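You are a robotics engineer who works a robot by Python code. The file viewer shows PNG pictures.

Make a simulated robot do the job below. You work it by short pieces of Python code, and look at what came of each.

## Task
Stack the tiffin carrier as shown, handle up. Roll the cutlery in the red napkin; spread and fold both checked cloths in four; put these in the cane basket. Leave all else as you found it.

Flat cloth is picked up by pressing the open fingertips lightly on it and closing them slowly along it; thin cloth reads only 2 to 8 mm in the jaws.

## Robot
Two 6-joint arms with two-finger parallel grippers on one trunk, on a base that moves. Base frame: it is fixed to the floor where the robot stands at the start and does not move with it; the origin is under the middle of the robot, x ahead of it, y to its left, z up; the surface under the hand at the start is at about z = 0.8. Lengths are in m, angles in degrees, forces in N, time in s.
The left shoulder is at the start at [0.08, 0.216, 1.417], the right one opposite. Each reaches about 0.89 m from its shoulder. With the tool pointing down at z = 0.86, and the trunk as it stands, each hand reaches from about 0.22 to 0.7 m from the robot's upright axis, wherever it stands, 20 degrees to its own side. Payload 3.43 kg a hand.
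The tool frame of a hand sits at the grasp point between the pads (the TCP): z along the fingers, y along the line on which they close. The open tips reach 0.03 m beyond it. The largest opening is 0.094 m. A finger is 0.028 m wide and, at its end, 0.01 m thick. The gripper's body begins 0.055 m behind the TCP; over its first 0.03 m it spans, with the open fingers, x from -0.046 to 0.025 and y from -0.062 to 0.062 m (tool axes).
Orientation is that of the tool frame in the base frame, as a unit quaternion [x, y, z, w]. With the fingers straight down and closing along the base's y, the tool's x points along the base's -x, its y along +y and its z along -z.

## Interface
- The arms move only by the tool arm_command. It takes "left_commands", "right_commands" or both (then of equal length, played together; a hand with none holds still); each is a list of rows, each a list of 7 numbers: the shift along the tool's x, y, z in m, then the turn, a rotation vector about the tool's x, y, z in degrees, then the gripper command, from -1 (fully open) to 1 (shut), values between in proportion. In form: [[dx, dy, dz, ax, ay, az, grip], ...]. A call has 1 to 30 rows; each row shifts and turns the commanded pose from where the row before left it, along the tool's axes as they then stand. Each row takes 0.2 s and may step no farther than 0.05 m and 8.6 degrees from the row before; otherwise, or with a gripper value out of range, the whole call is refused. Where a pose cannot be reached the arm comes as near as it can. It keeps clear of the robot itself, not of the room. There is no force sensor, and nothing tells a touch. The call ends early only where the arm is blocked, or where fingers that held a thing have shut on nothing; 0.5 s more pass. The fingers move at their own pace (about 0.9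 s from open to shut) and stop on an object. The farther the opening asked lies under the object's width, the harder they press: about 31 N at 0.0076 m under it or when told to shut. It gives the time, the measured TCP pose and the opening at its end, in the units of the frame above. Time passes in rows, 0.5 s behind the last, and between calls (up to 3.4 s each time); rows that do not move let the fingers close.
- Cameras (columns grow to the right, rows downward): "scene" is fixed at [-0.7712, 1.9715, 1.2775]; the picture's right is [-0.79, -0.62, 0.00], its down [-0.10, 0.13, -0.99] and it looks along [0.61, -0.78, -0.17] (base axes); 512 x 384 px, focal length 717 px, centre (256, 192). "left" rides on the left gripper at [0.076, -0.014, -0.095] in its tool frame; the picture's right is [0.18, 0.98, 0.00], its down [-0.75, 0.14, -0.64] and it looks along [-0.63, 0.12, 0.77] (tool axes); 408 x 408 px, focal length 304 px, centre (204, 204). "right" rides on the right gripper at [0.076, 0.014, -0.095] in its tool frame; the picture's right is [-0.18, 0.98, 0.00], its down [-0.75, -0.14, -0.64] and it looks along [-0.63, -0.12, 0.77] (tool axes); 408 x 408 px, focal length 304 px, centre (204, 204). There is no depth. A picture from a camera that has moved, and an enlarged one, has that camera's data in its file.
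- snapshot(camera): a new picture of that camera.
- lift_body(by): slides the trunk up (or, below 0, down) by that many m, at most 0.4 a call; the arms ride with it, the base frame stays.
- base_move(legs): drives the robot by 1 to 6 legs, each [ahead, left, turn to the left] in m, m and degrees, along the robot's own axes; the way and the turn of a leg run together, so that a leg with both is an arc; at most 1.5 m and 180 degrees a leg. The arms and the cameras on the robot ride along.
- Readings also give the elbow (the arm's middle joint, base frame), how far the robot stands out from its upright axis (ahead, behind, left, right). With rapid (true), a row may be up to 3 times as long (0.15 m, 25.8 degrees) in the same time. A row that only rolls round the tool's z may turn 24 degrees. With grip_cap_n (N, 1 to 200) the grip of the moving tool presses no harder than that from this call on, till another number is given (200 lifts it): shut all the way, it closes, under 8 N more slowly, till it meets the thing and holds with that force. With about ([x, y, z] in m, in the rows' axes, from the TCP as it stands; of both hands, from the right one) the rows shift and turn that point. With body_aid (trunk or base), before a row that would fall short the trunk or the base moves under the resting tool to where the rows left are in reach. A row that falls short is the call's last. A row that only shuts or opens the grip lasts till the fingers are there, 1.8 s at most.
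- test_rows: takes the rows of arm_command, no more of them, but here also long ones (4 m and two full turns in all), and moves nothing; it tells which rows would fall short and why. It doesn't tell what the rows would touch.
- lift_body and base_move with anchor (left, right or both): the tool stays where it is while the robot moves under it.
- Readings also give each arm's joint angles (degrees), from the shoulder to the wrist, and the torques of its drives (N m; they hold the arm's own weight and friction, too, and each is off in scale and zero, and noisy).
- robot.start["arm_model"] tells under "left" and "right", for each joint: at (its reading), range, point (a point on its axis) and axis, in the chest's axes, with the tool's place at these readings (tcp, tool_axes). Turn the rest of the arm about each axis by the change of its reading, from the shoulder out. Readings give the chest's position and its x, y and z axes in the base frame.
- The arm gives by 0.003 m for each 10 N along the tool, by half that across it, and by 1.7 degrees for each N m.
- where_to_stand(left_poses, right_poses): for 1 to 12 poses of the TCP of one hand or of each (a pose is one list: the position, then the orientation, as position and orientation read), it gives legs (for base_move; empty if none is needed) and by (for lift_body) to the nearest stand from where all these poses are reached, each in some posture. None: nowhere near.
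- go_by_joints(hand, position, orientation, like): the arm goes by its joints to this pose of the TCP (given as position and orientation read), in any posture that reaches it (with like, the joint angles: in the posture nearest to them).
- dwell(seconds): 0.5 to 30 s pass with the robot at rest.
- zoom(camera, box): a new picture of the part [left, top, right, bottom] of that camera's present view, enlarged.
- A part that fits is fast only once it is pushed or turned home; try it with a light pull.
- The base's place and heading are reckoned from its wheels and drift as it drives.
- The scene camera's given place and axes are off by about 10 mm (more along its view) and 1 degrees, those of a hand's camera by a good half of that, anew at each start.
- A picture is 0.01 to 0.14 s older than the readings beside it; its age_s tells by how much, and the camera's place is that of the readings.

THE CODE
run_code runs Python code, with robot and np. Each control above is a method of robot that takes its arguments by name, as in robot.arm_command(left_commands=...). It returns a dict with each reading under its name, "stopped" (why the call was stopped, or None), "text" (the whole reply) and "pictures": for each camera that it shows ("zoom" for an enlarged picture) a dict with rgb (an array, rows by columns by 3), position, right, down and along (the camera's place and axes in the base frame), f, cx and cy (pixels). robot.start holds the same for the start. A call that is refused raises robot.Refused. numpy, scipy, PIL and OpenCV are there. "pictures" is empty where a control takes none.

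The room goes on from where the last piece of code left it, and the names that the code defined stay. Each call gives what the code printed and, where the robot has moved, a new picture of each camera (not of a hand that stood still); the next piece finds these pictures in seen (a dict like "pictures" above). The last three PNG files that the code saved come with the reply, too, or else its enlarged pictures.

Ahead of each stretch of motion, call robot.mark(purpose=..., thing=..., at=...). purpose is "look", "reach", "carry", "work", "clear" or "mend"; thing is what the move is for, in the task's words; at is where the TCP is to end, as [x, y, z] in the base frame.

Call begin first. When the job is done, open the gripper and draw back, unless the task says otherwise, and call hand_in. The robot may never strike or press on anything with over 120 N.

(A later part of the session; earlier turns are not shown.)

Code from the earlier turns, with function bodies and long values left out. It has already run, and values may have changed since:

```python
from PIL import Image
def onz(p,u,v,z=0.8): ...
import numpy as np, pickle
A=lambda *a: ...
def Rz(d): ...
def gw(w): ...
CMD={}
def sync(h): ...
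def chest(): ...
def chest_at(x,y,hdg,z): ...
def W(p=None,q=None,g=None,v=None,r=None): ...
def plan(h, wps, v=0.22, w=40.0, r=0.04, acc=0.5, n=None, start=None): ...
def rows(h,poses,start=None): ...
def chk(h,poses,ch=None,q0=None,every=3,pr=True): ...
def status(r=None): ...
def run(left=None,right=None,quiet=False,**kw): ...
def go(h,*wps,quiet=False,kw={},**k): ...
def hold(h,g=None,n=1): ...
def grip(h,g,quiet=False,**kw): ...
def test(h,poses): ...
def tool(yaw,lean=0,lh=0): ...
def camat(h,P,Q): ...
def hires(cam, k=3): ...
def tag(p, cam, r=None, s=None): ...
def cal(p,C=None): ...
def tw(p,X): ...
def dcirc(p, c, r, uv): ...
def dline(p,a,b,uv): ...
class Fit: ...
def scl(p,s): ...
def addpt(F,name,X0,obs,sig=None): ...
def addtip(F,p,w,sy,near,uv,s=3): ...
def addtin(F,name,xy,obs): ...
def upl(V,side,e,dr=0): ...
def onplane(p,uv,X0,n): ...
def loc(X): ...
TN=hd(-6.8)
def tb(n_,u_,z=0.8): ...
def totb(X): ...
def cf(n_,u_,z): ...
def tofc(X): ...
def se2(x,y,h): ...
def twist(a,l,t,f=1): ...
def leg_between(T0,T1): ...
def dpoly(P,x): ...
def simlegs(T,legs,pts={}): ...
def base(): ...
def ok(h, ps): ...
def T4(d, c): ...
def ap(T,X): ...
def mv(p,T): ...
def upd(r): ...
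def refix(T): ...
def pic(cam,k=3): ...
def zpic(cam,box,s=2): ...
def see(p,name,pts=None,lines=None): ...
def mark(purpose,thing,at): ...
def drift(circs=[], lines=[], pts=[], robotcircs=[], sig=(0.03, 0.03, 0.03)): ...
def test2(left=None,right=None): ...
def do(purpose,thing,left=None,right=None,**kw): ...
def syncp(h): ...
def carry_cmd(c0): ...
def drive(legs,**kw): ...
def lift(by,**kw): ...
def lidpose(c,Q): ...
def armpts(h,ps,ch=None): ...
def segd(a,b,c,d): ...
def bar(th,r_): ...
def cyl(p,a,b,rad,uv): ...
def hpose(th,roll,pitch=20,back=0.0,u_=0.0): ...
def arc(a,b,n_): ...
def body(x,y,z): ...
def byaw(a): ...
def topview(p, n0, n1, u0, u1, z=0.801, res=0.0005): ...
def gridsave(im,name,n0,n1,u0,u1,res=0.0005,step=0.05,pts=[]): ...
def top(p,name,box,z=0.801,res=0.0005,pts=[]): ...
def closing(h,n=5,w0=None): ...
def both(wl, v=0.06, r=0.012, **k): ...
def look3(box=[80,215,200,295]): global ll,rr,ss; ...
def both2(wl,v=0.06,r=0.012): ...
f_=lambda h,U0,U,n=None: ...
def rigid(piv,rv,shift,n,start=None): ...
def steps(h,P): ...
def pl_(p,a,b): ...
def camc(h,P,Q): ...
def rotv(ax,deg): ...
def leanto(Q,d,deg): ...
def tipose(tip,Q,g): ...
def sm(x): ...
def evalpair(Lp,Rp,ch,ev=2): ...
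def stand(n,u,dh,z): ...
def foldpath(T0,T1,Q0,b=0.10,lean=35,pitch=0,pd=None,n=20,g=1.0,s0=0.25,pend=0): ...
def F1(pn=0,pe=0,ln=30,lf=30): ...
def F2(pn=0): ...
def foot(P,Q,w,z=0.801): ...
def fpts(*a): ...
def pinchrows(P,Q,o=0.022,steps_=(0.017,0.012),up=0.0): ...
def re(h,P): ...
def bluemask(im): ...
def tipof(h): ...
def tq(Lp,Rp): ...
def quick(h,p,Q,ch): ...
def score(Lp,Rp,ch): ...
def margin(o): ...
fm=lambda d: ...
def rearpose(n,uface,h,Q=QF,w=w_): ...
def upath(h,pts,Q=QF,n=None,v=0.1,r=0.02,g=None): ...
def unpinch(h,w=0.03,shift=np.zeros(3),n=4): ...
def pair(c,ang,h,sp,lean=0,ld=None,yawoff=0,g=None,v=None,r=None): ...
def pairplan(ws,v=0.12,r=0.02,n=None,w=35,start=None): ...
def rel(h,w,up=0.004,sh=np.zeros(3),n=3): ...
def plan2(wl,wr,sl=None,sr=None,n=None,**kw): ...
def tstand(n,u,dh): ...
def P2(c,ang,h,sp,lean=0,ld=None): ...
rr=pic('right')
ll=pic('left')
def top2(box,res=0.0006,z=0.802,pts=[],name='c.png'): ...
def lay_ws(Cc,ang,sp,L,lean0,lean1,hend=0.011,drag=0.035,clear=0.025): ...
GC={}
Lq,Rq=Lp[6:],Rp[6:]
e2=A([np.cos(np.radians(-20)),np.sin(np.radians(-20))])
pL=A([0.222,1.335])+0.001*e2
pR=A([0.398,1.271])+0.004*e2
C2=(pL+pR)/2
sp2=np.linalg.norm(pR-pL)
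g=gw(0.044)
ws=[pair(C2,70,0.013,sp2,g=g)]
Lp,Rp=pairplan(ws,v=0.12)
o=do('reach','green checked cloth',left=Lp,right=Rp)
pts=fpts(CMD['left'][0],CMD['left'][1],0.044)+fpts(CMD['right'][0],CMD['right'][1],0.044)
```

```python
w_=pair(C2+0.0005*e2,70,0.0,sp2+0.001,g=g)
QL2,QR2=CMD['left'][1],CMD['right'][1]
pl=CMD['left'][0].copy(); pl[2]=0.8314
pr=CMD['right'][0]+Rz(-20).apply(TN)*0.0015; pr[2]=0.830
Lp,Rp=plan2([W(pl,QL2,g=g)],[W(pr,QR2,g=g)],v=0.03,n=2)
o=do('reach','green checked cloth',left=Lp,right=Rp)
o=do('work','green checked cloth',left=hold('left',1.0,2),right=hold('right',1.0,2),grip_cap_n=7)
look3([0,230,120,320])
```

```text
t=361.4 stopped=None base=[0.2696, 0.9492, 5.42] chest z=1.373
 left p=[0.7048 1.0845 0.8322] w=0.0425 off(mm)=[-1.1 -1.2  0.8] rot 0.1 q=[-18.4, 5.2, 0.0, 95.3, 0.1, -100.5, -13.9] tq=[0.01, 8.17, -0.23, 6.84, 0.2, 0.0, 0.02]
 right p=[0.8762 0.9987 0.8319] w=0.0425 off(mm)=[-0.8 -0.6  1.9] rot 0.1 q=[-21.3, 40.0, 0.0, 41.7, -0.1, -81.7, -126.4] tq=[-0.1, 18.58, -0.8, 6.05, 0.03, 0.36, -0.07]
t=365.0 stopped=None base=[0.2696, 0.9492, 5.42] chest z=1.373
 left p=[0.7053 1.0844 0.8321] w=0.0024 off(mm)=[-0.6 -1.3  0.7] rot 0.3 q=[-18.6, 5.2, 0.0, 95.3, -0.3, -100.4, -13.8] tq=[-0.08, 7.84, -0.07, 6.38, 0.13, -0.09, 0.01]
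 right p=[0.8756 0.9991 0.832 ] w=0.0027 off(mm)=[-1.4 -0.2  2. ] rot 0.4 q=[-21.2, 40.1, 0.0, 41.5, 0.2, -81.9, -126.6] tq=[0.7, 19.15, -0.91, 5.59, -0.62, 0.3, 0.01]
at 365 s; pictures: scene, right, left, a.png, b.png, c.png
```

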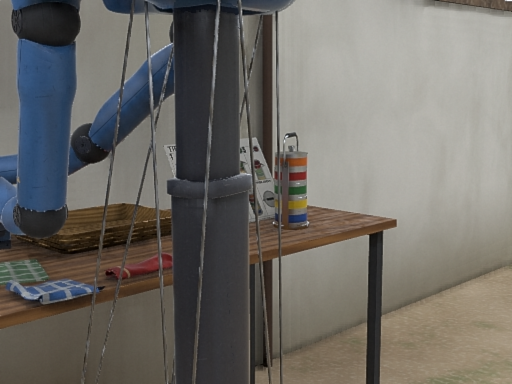

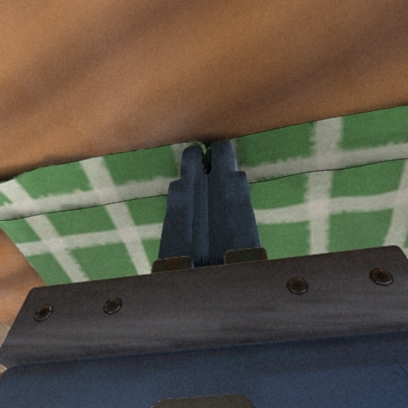

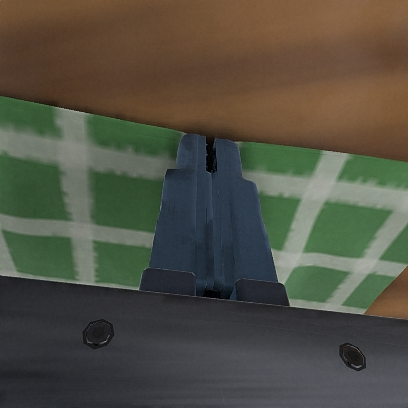

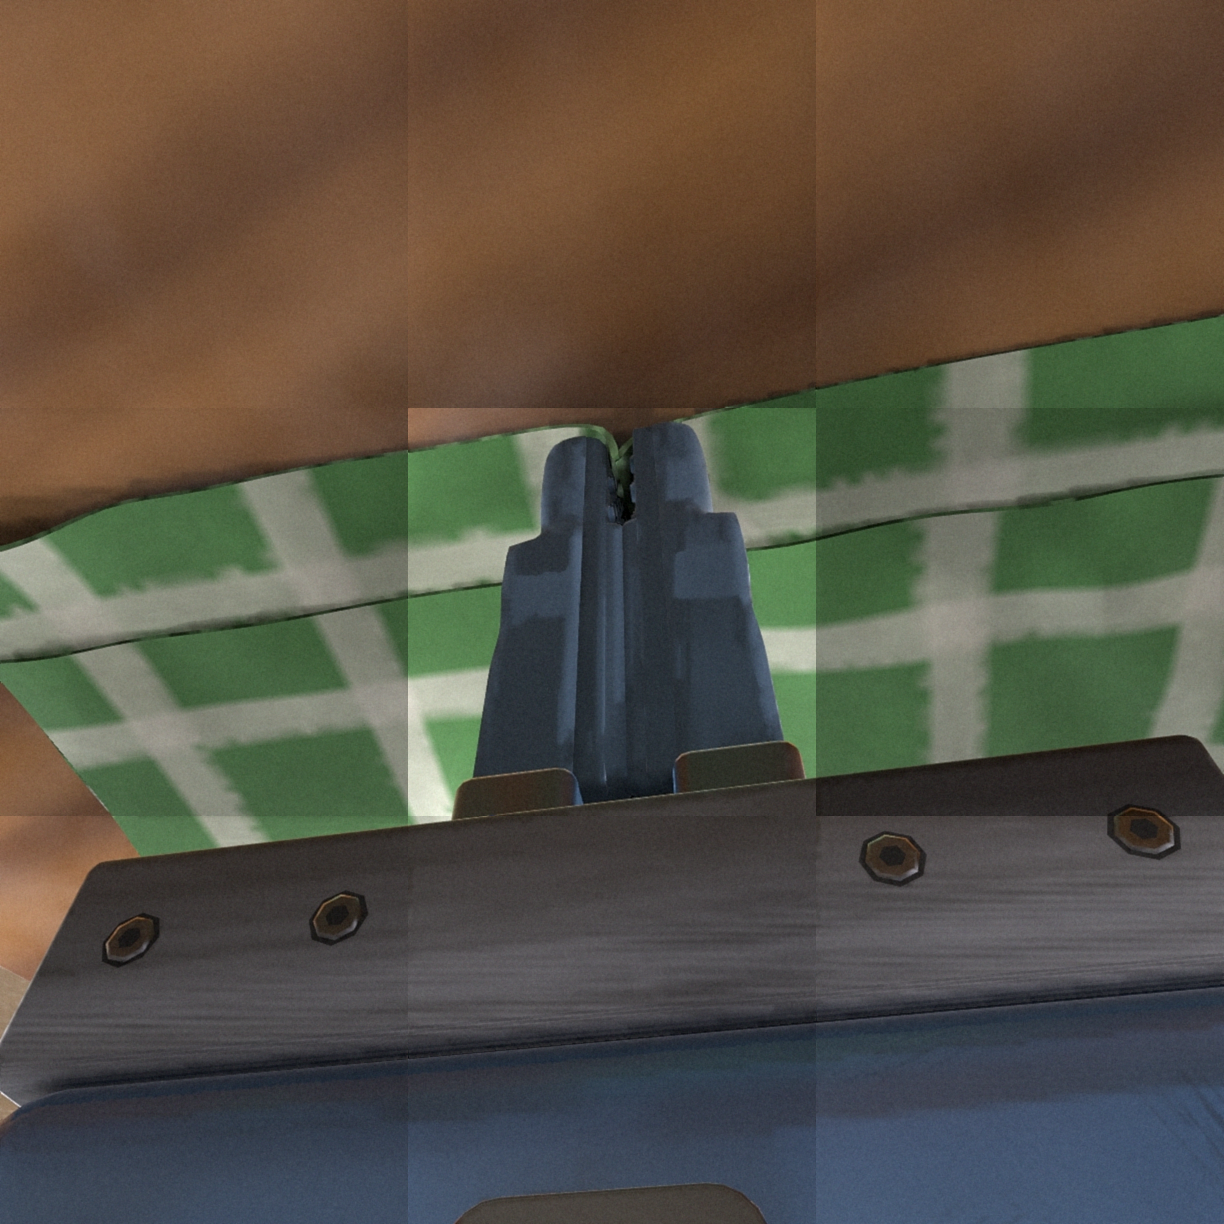

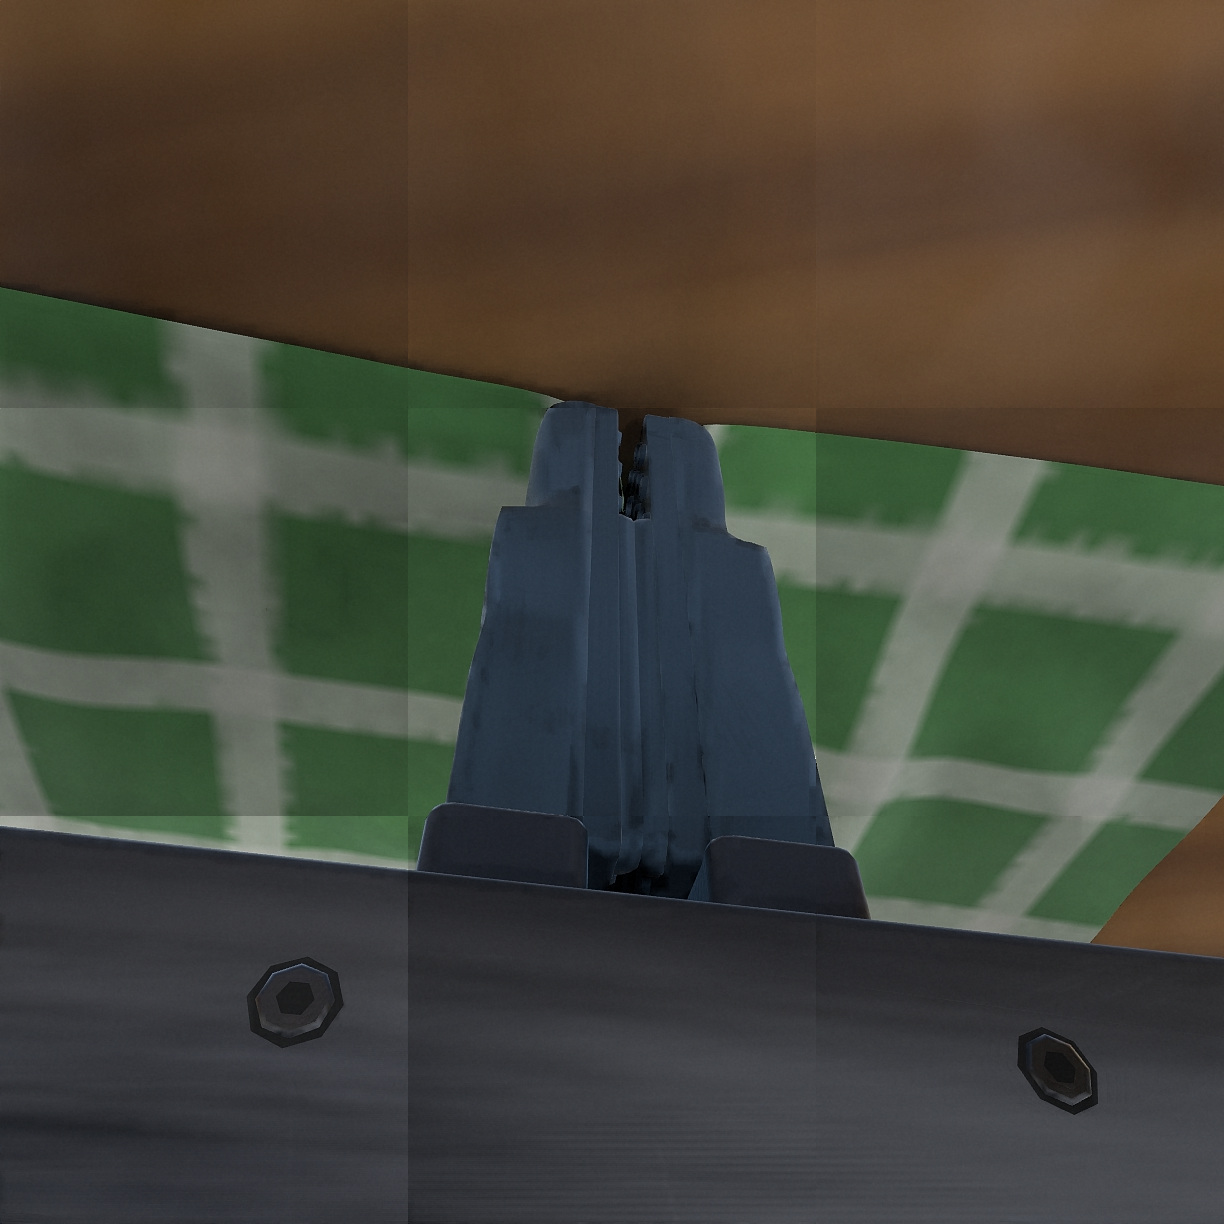

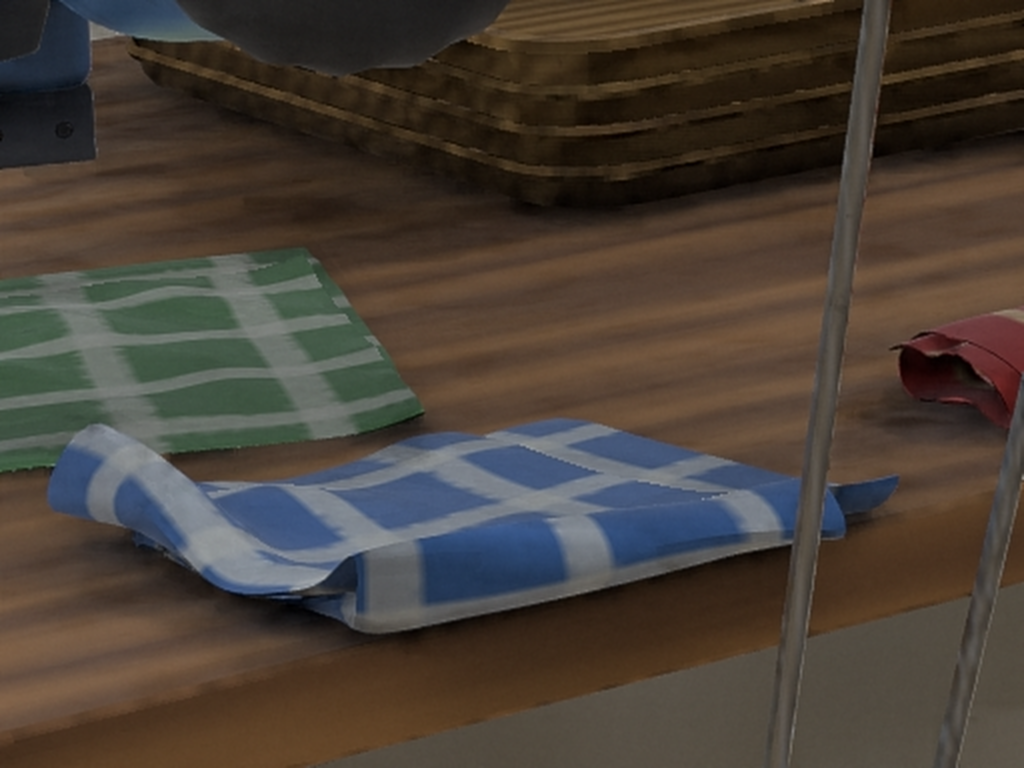

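```python
sp2=np.linalg.norm(CMD['left'][0][:2]-CMD['right'][0][:2]); print(sp2)
C2=(totb(CMD['left'][0])[:2]+totb(CMD['right'][0])[:2])/2; print(C2)
ws=[pair(C2,70,0.075,sp2),pair(C2+A([0.03,-0.012]),62,0.135,sp2,lean=5,ld=TN),pair((0.41,1.27),38,0.185,sp2,lean=14,ld=TN),pair((0.45,1.25),12,0.22,sp2,lean=22)]
Lp,Rp=pairplan(ws,v=0.1,w=25)
print(len(Lp),evalpair(Lp,Rp,chest(),ev=1),fm(score(Lp,Rp,chest())),tq(Lp,Rp))
print([round(totb(p[0])[2]-0.83,3) for p in Lp])
chB=stand(-0.195,0.94,0,1.373)
for c,h,ln in (((0.62,0.94),0.2,30),((0.62,0.94),0.15,30),((0.62,0.94),0.15,35),((0.55,0.94),0.08,35),((0.48,0.94),0.02,35)):
    a,b=P2(c,0,h,sp2,lean=ln); print(c,h,ln,fm(score([a],[b],chB)))
```

```text
0.1917751984431682
[0.3131 1.3019]
33 ({'left': (7.5, 8), 'right': (0.0, 8)}, 'arm gap 0.154 hand gap 0.186', 'q6min', [-115, -105], 'q4max', [110, 96], 'q4min', [91, 44]) {'q1L': 18.286, 'q1R': 21.29, 'D': 0.658, 'q6': 110.911, 'gap': 0.155} (False, 'left hand would fall short: row 6, 7 (row 6: joint 5 at its end (1 is at the shoulder); short by 0.012 m and 1.0 degrees; another posture of the arm reaches the last pose')
[np.float64(0.014), np.float64(0.033), np.float64(0.053), np.float64(0.071), np.float64(0.087), np.float64(0.101), np.float64(0.115), np.float64(0.128), np.float64(0.137), np.float64(0.142), np.float64(0.146), np.float64(0.15), np.float64(0.154), np.float64(0.159), np.float64(0.163), np.float64(0.167), np.float64(0.171), np.float64(0.176), np.float64(0.18), np.float64(0.184), np.float64(0.187), np.float64(0.189), np.float64(0.192), np.float64(0.195), np.float64(0.197), np.float64(0.2), np.float64(0.203), np.float64(0.205), np.float64(0.208), np.float64(0.211), np.float64(0.213), np.float64(0.216), np.float64(0.218)]
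(0.62, 0.94) 0.2 30 {'q1L': 11.007, 'q1R': 11.007, 'D': 0.652, 'q6': 64.468, 'gap': 0.192}
(0.62, 0.94) 0.15 30 {'q1L': 11.007, 'q1R': 11.007, 'D': 0.666, 'q6': 55.373, 'gap': 0.192}
(0.62, 0.94) 0.15 35 {'q1L': 11.316, 'q1R': 11.316, 'D': 0.654, 'q6': 53.354, 'gap': 0.192}
(0.55, 0.94) 0.08 35 {'q1L': 12.764, 'q1R': 12.764, 'D': 0.621, 'q6': 53.612, 'gap': 0.192}
(0.48, 0.94) 0.02 35 {'q1L': 14.628, 'q1R': 14.628, 'D': 0.597, 'q6': 50.633, 'gap': 0.192}
at 365 s; pictures: scene
```

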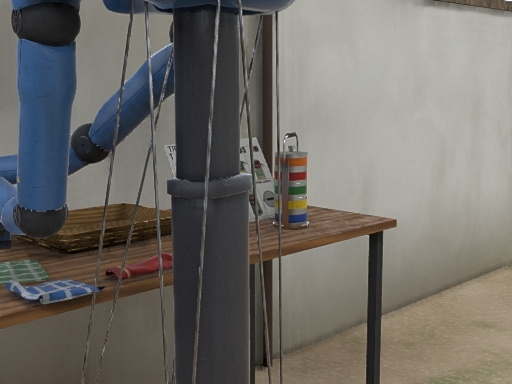

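```python
from scipy.interpolate import PchipInterpolator as PCH
def pairpath(keys,n,sp,g=1.0,ld=None):
    "keys: rows (t,n,u,ang,h,lean); rigid pair, smooth"
    K=np.array(keys,float); f=PCH(K[:,0],K[:,1:],axis=0); L=[];Rr=[]
    for t in np.linspace(K[0,0],K[-1,0],n+1)[1:]:
        x=f(t); a,b=P2((x[0],x[1]),x[2],x[3],sp,lean=x[4],ld=ld(x) if ld else None)
        L.append((a[0],a[1],g));Rr.append((b[0],b[1],g))
    return L,Rr
ldf=lambda x:Rz(min(x[2],12)).apply(TN)
keys=[(0,*C2,70,0.001,0),(0.12,*C2,70,0.03,0),(0.26,C2[0]+0.003,C2[1]-0.001,70,0.078,1.5),(0.45,C2[0]+0.03,C2[1]-0.012,62,0.135,9),(0.72,0.41,1.27,38,0.185,16),(1,0.45,1.25,12,0.22,22)]
Lp,Rp=pairpath(keys,22,sp2,ld=ldf)
print(evalpair(Lp,Rp,chest(),ev=1),fm(score(Lp,Rp,chest())),tq(Lp,Rp),steps('left',Lp),steps('right',Rp))
```

```text
({'left': (0.0, 21), 'right': (0.0, 10)}, 'arm gap 0.154 hand gap 0.190', 'q6min', [-115, -105], 'q4max', [112, 96], 'q4min', [91, 44]) {'q1L': 19.375, 'q1R': 21.29, 'D': 0.658, 'q6': 108.083, 'gap': 0.154} (True, '') (np.float64(0.018840454035607215), np.float64(4.636983307611293)) (np.float64(0.016511015506499853), np.float64(4.636983307611279))
at 365 s; pictures: scene
```

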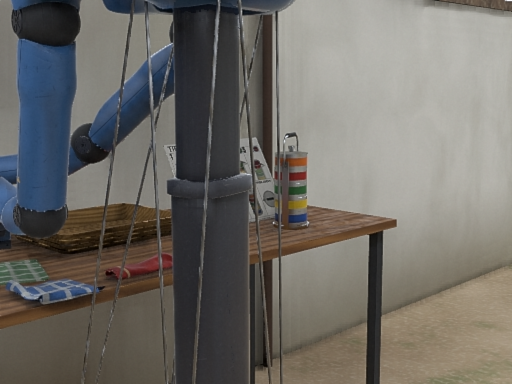

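```python
o=do('work','green checked cloth',left=Lp[:6],right=Rp[:6],grip_cap_n=20)
look3([0,200,130,320])
```

```text
t=366.7 stopped=None base=[0.2696, 0.9492, 5.42] chest z=1.373
 left p=[0.708  1.0836 0.9126] w=0.0020 off(mm)=[-0.4 -0.5  0.5] rot 0.2 q=[-18.6, 7.2, 0.0, 107.6, -0.3, -113.2, -13.8] tq=[-0.1, 9.97, -0.28, 6.71, 0.02, 0.13, 0.04]
 right p=[0.8778 0.9968 0.9116] w=0.0024 off(mm)=[-1.7 -0.7 -0.5] rot 0.4 q=[-21.3, 36.6, 0.0, 62.3, -0.7, -97.5, -126.6] tq=[0.28, 21.46, -0.85, 7.01, -0.29, 0.4, -0.04]
at 367 s; pictures: scene, right, left, a.png, b.png, c.png
```

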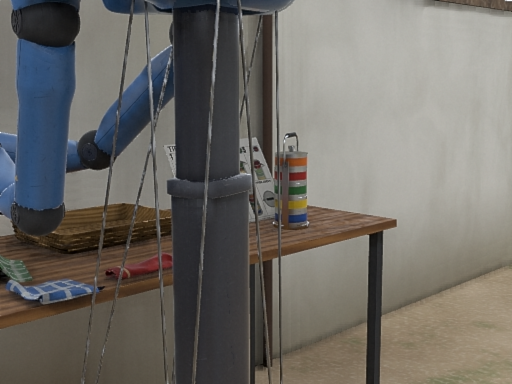

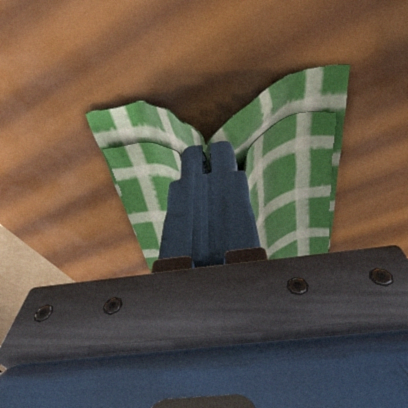

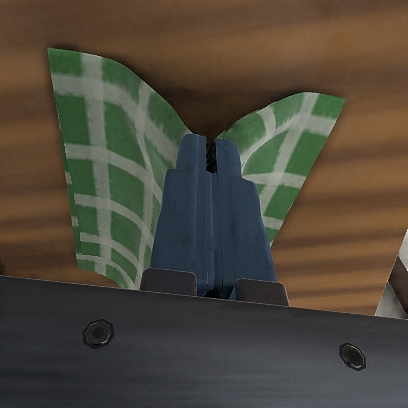

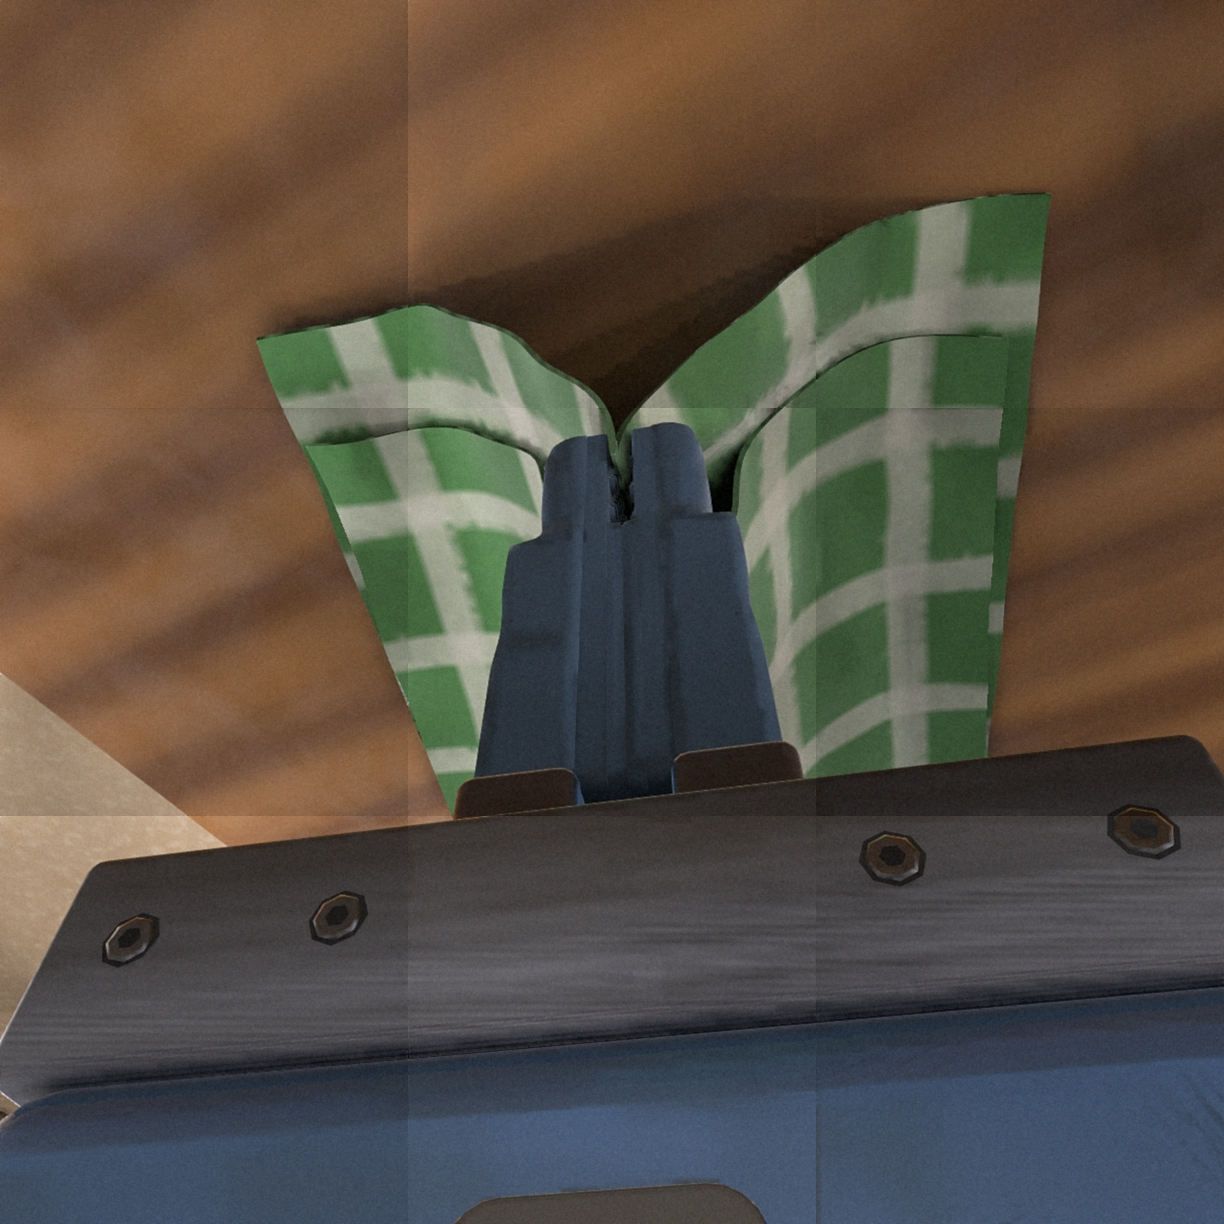

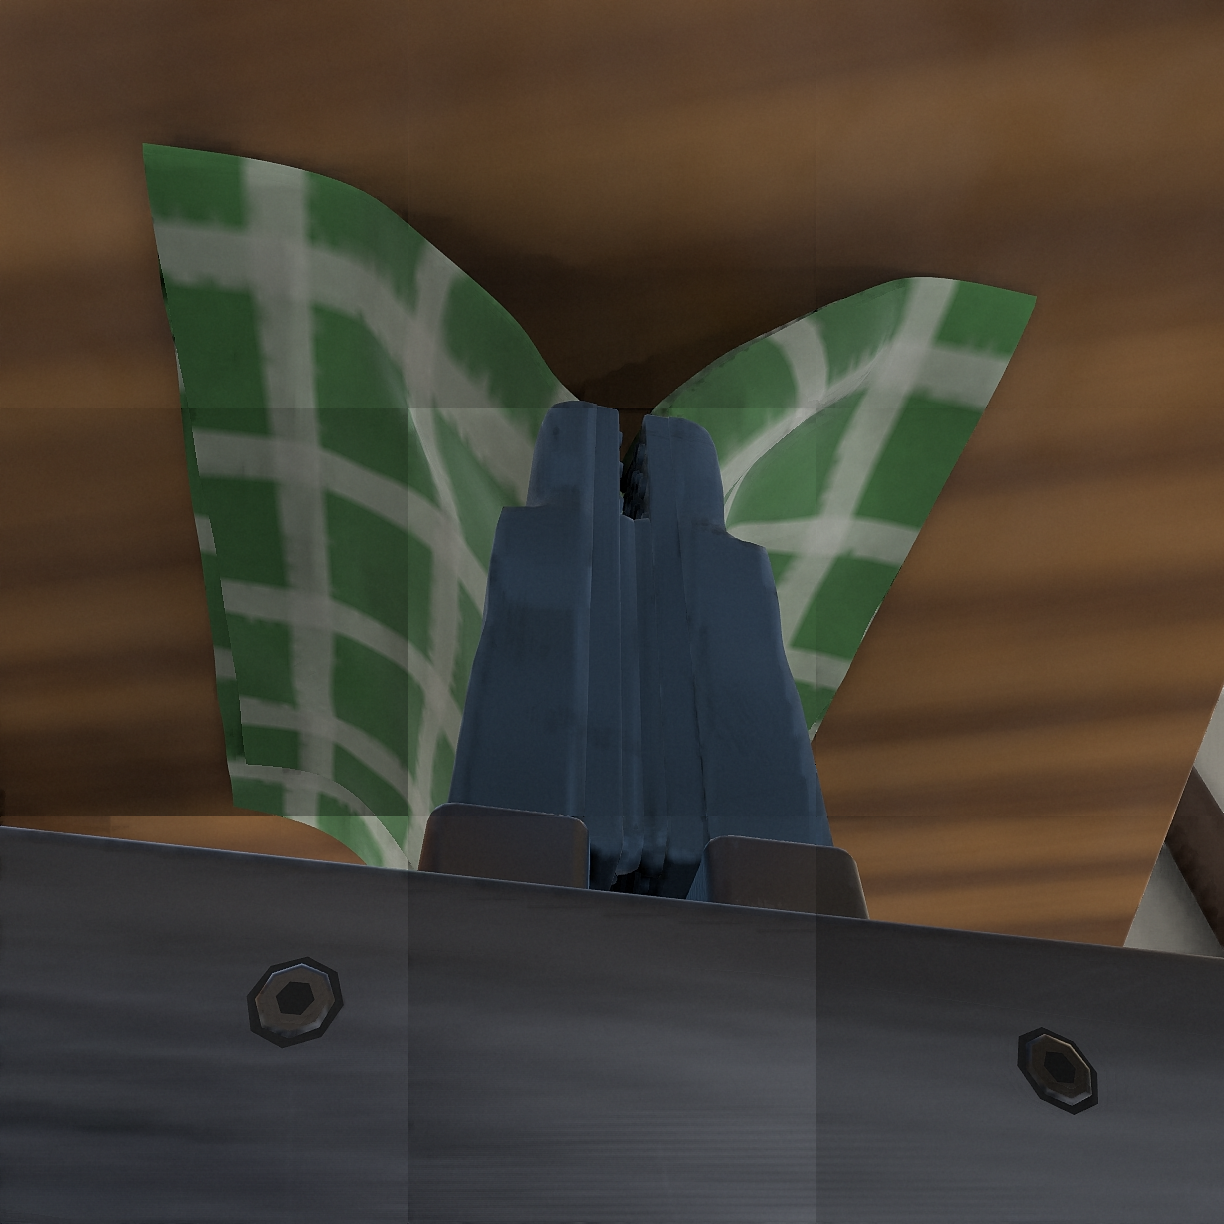

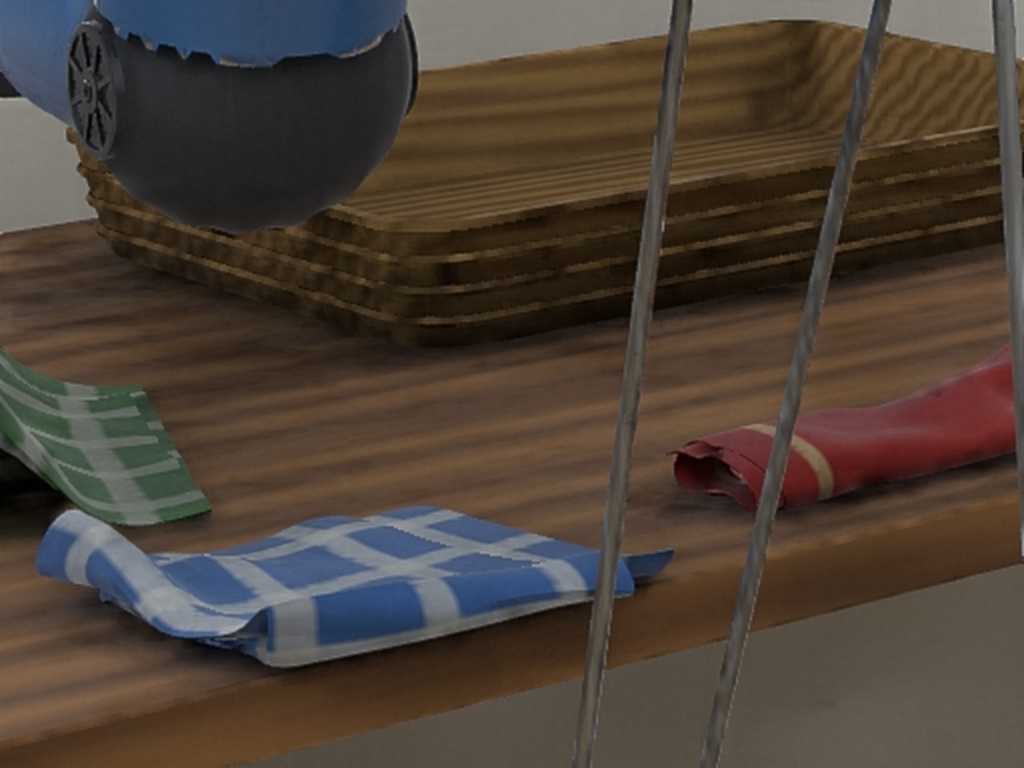

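```python
sp3=sp2-0.0015
Lp,Rp=pairpath(keys,22,sp3,ld=ldf)
o=do('work','green checked cloth',left=Lp[6:],right=Rp[6:],grip_cap_n=20)
look3([0,150,160,310])
```

```text
t=370.5 stopped=None base=[0.2696, 0.9492, 5.42] chest z=1.373
 left p=[0.9008 1.0666 1.0474] w=0.0020 off(mm)=[-0.7 -1.9 -0.4] rot 0.4 q=[-18.1, 32.6, 0.0, 91.9, -6.8, -103.2, -75.3] tq=[0.52, 16.99, -0.32, 7.26, 0.07, 0.7, 0.01]
 right p=[0.9171 0.8779 1.047 ] w=0.0024 off(mm)=[-1.6 -1.1 -0.8] rot 0.3 q=[-9.8, 30.0, 0.0, 96.6, -3.9, -104.9, -81.9] tq=[-0.53, 18.67, -0.92, 7.25, -0.16, 0.74, -0.12]
at 372 s; pictures: scene, right, left, a.png, b.png, c.png
```

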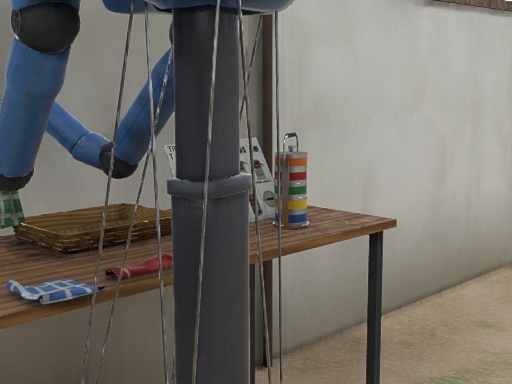

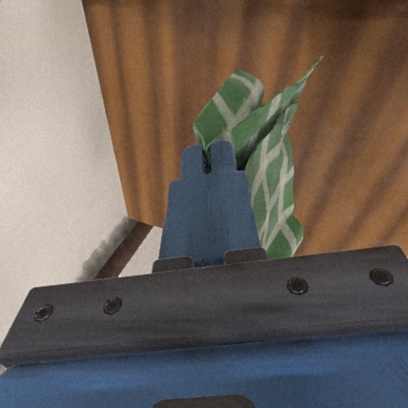

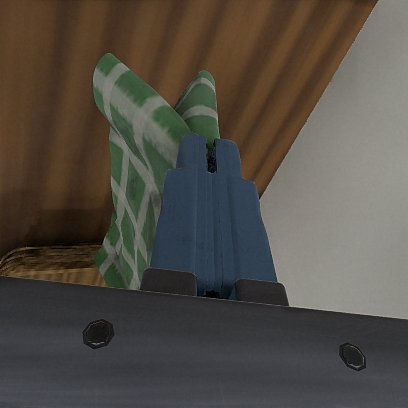

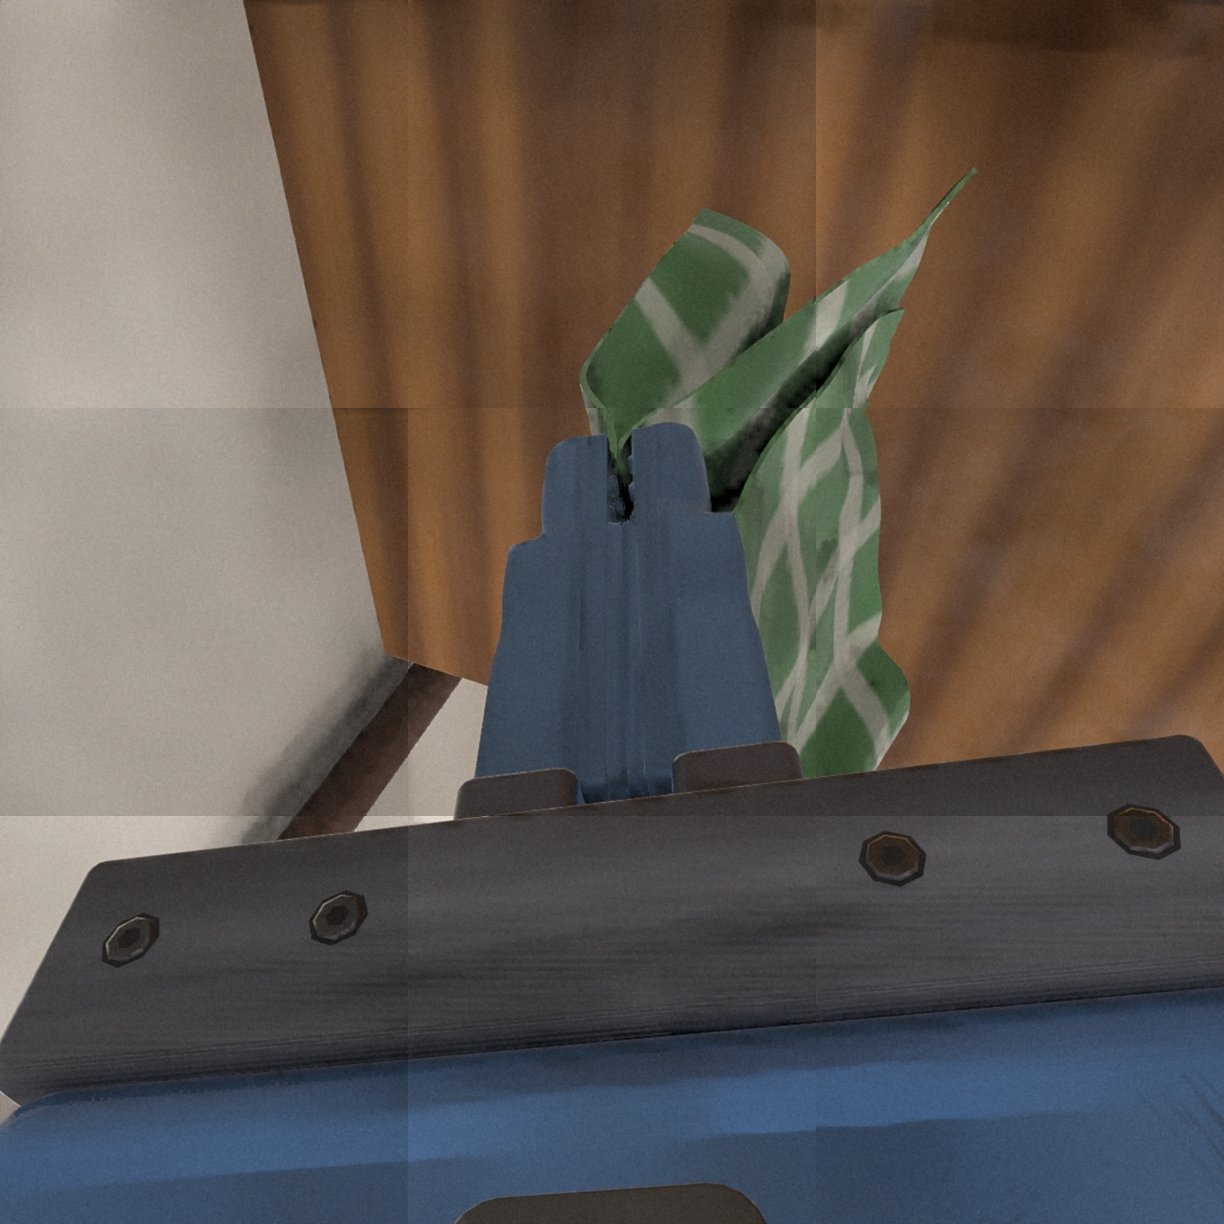

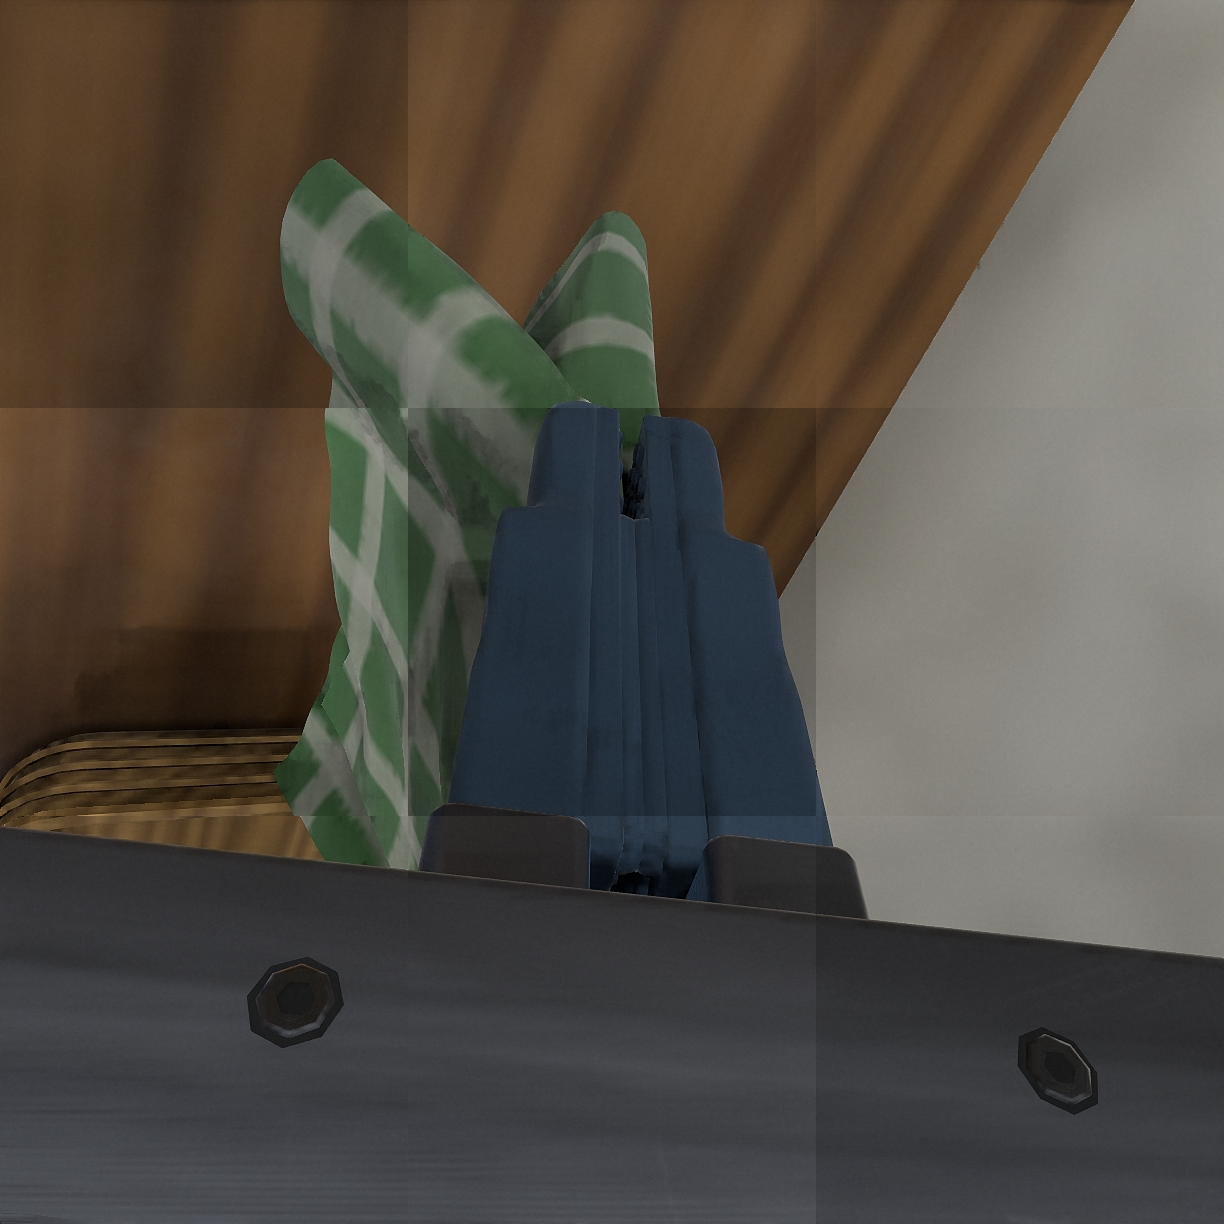

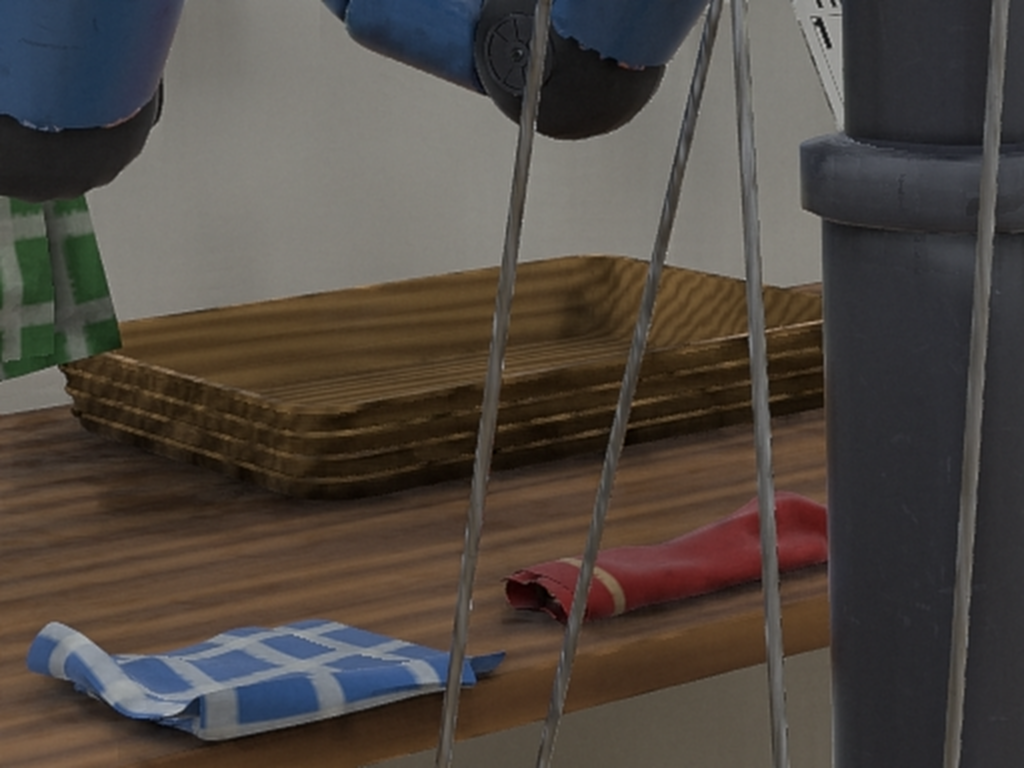

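```python
T=tstand(-0.2,0.95,0); lg=leg_between(base(),T); simlegs(base(),[lg])
mid=(CMD['left'][0]+CMD['right'][0])/2
endp=(T@np.linalg.inv(base())@np.r_[mid[:2],1])[:2]; print(totb(np.r_[endp,mid[2]]))
robot.mark(purpose='carry',thing='green checked cloth',at=[float(endp[0]),float(endp[1]),float(mid[2])])
o=drive([lg]); sync('left');sync('right')
print(o['stopped'],totb(np.r_[base()[:2,2],0]),totb(tipof('left')),totb(tipof('right')),CMD['left'][2],CMD['right'][2],o['left_gripper_width'],o['right_gripper_width'])
look3([20,140,200,290])
```

```text
[ -0.027  -0.196 -12.22 ] {'leg1': 0.583, 'leg2': 0.896, 'pipe': 1.129, 'legL': 0.047} wall 0.653 end [0.24  0.754] -6.8
[0.44   0.9139 1.0478]
t=373.8 stopped=None base=[0.2377, 0.7519, -6.68] chest z=1.373
 left p=[0.8811 0.7331 1.0477] w=0.0020 off(mm)=[ 0.6 -1.4 -0.1] rot 0.3 q=[-18.1, 32.6, 0.0, 92.0, -6.9, -103.3, -75.1] tq=[0.69, 17.43, -0.19, 6.62, -0.02, 0.59, 0.04]
 right p=[0.8577 0.545  1.0471] w=0.0024 off(mm)=[ 0.5 -0.7 -0.7] rot 0.3 q=[-9.8, 30.0, 0.0, 96.6, -3.9, -104.8, -82.0] tq=[-0.58, 17.93, -1.03, 6.5, -0.24, 0.61, -0.03]
[0.66, 0.39, 0.34, 0.37] None
None [-0.2024  0.9478  0.    ] [0.4501 1.0053 1.0199] [0.449  0.8157 1.0193] 1.0 1.0 0.002 0.0024
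at 374 s; pictures: scene, right, left, a.png, b.png, c.png
```

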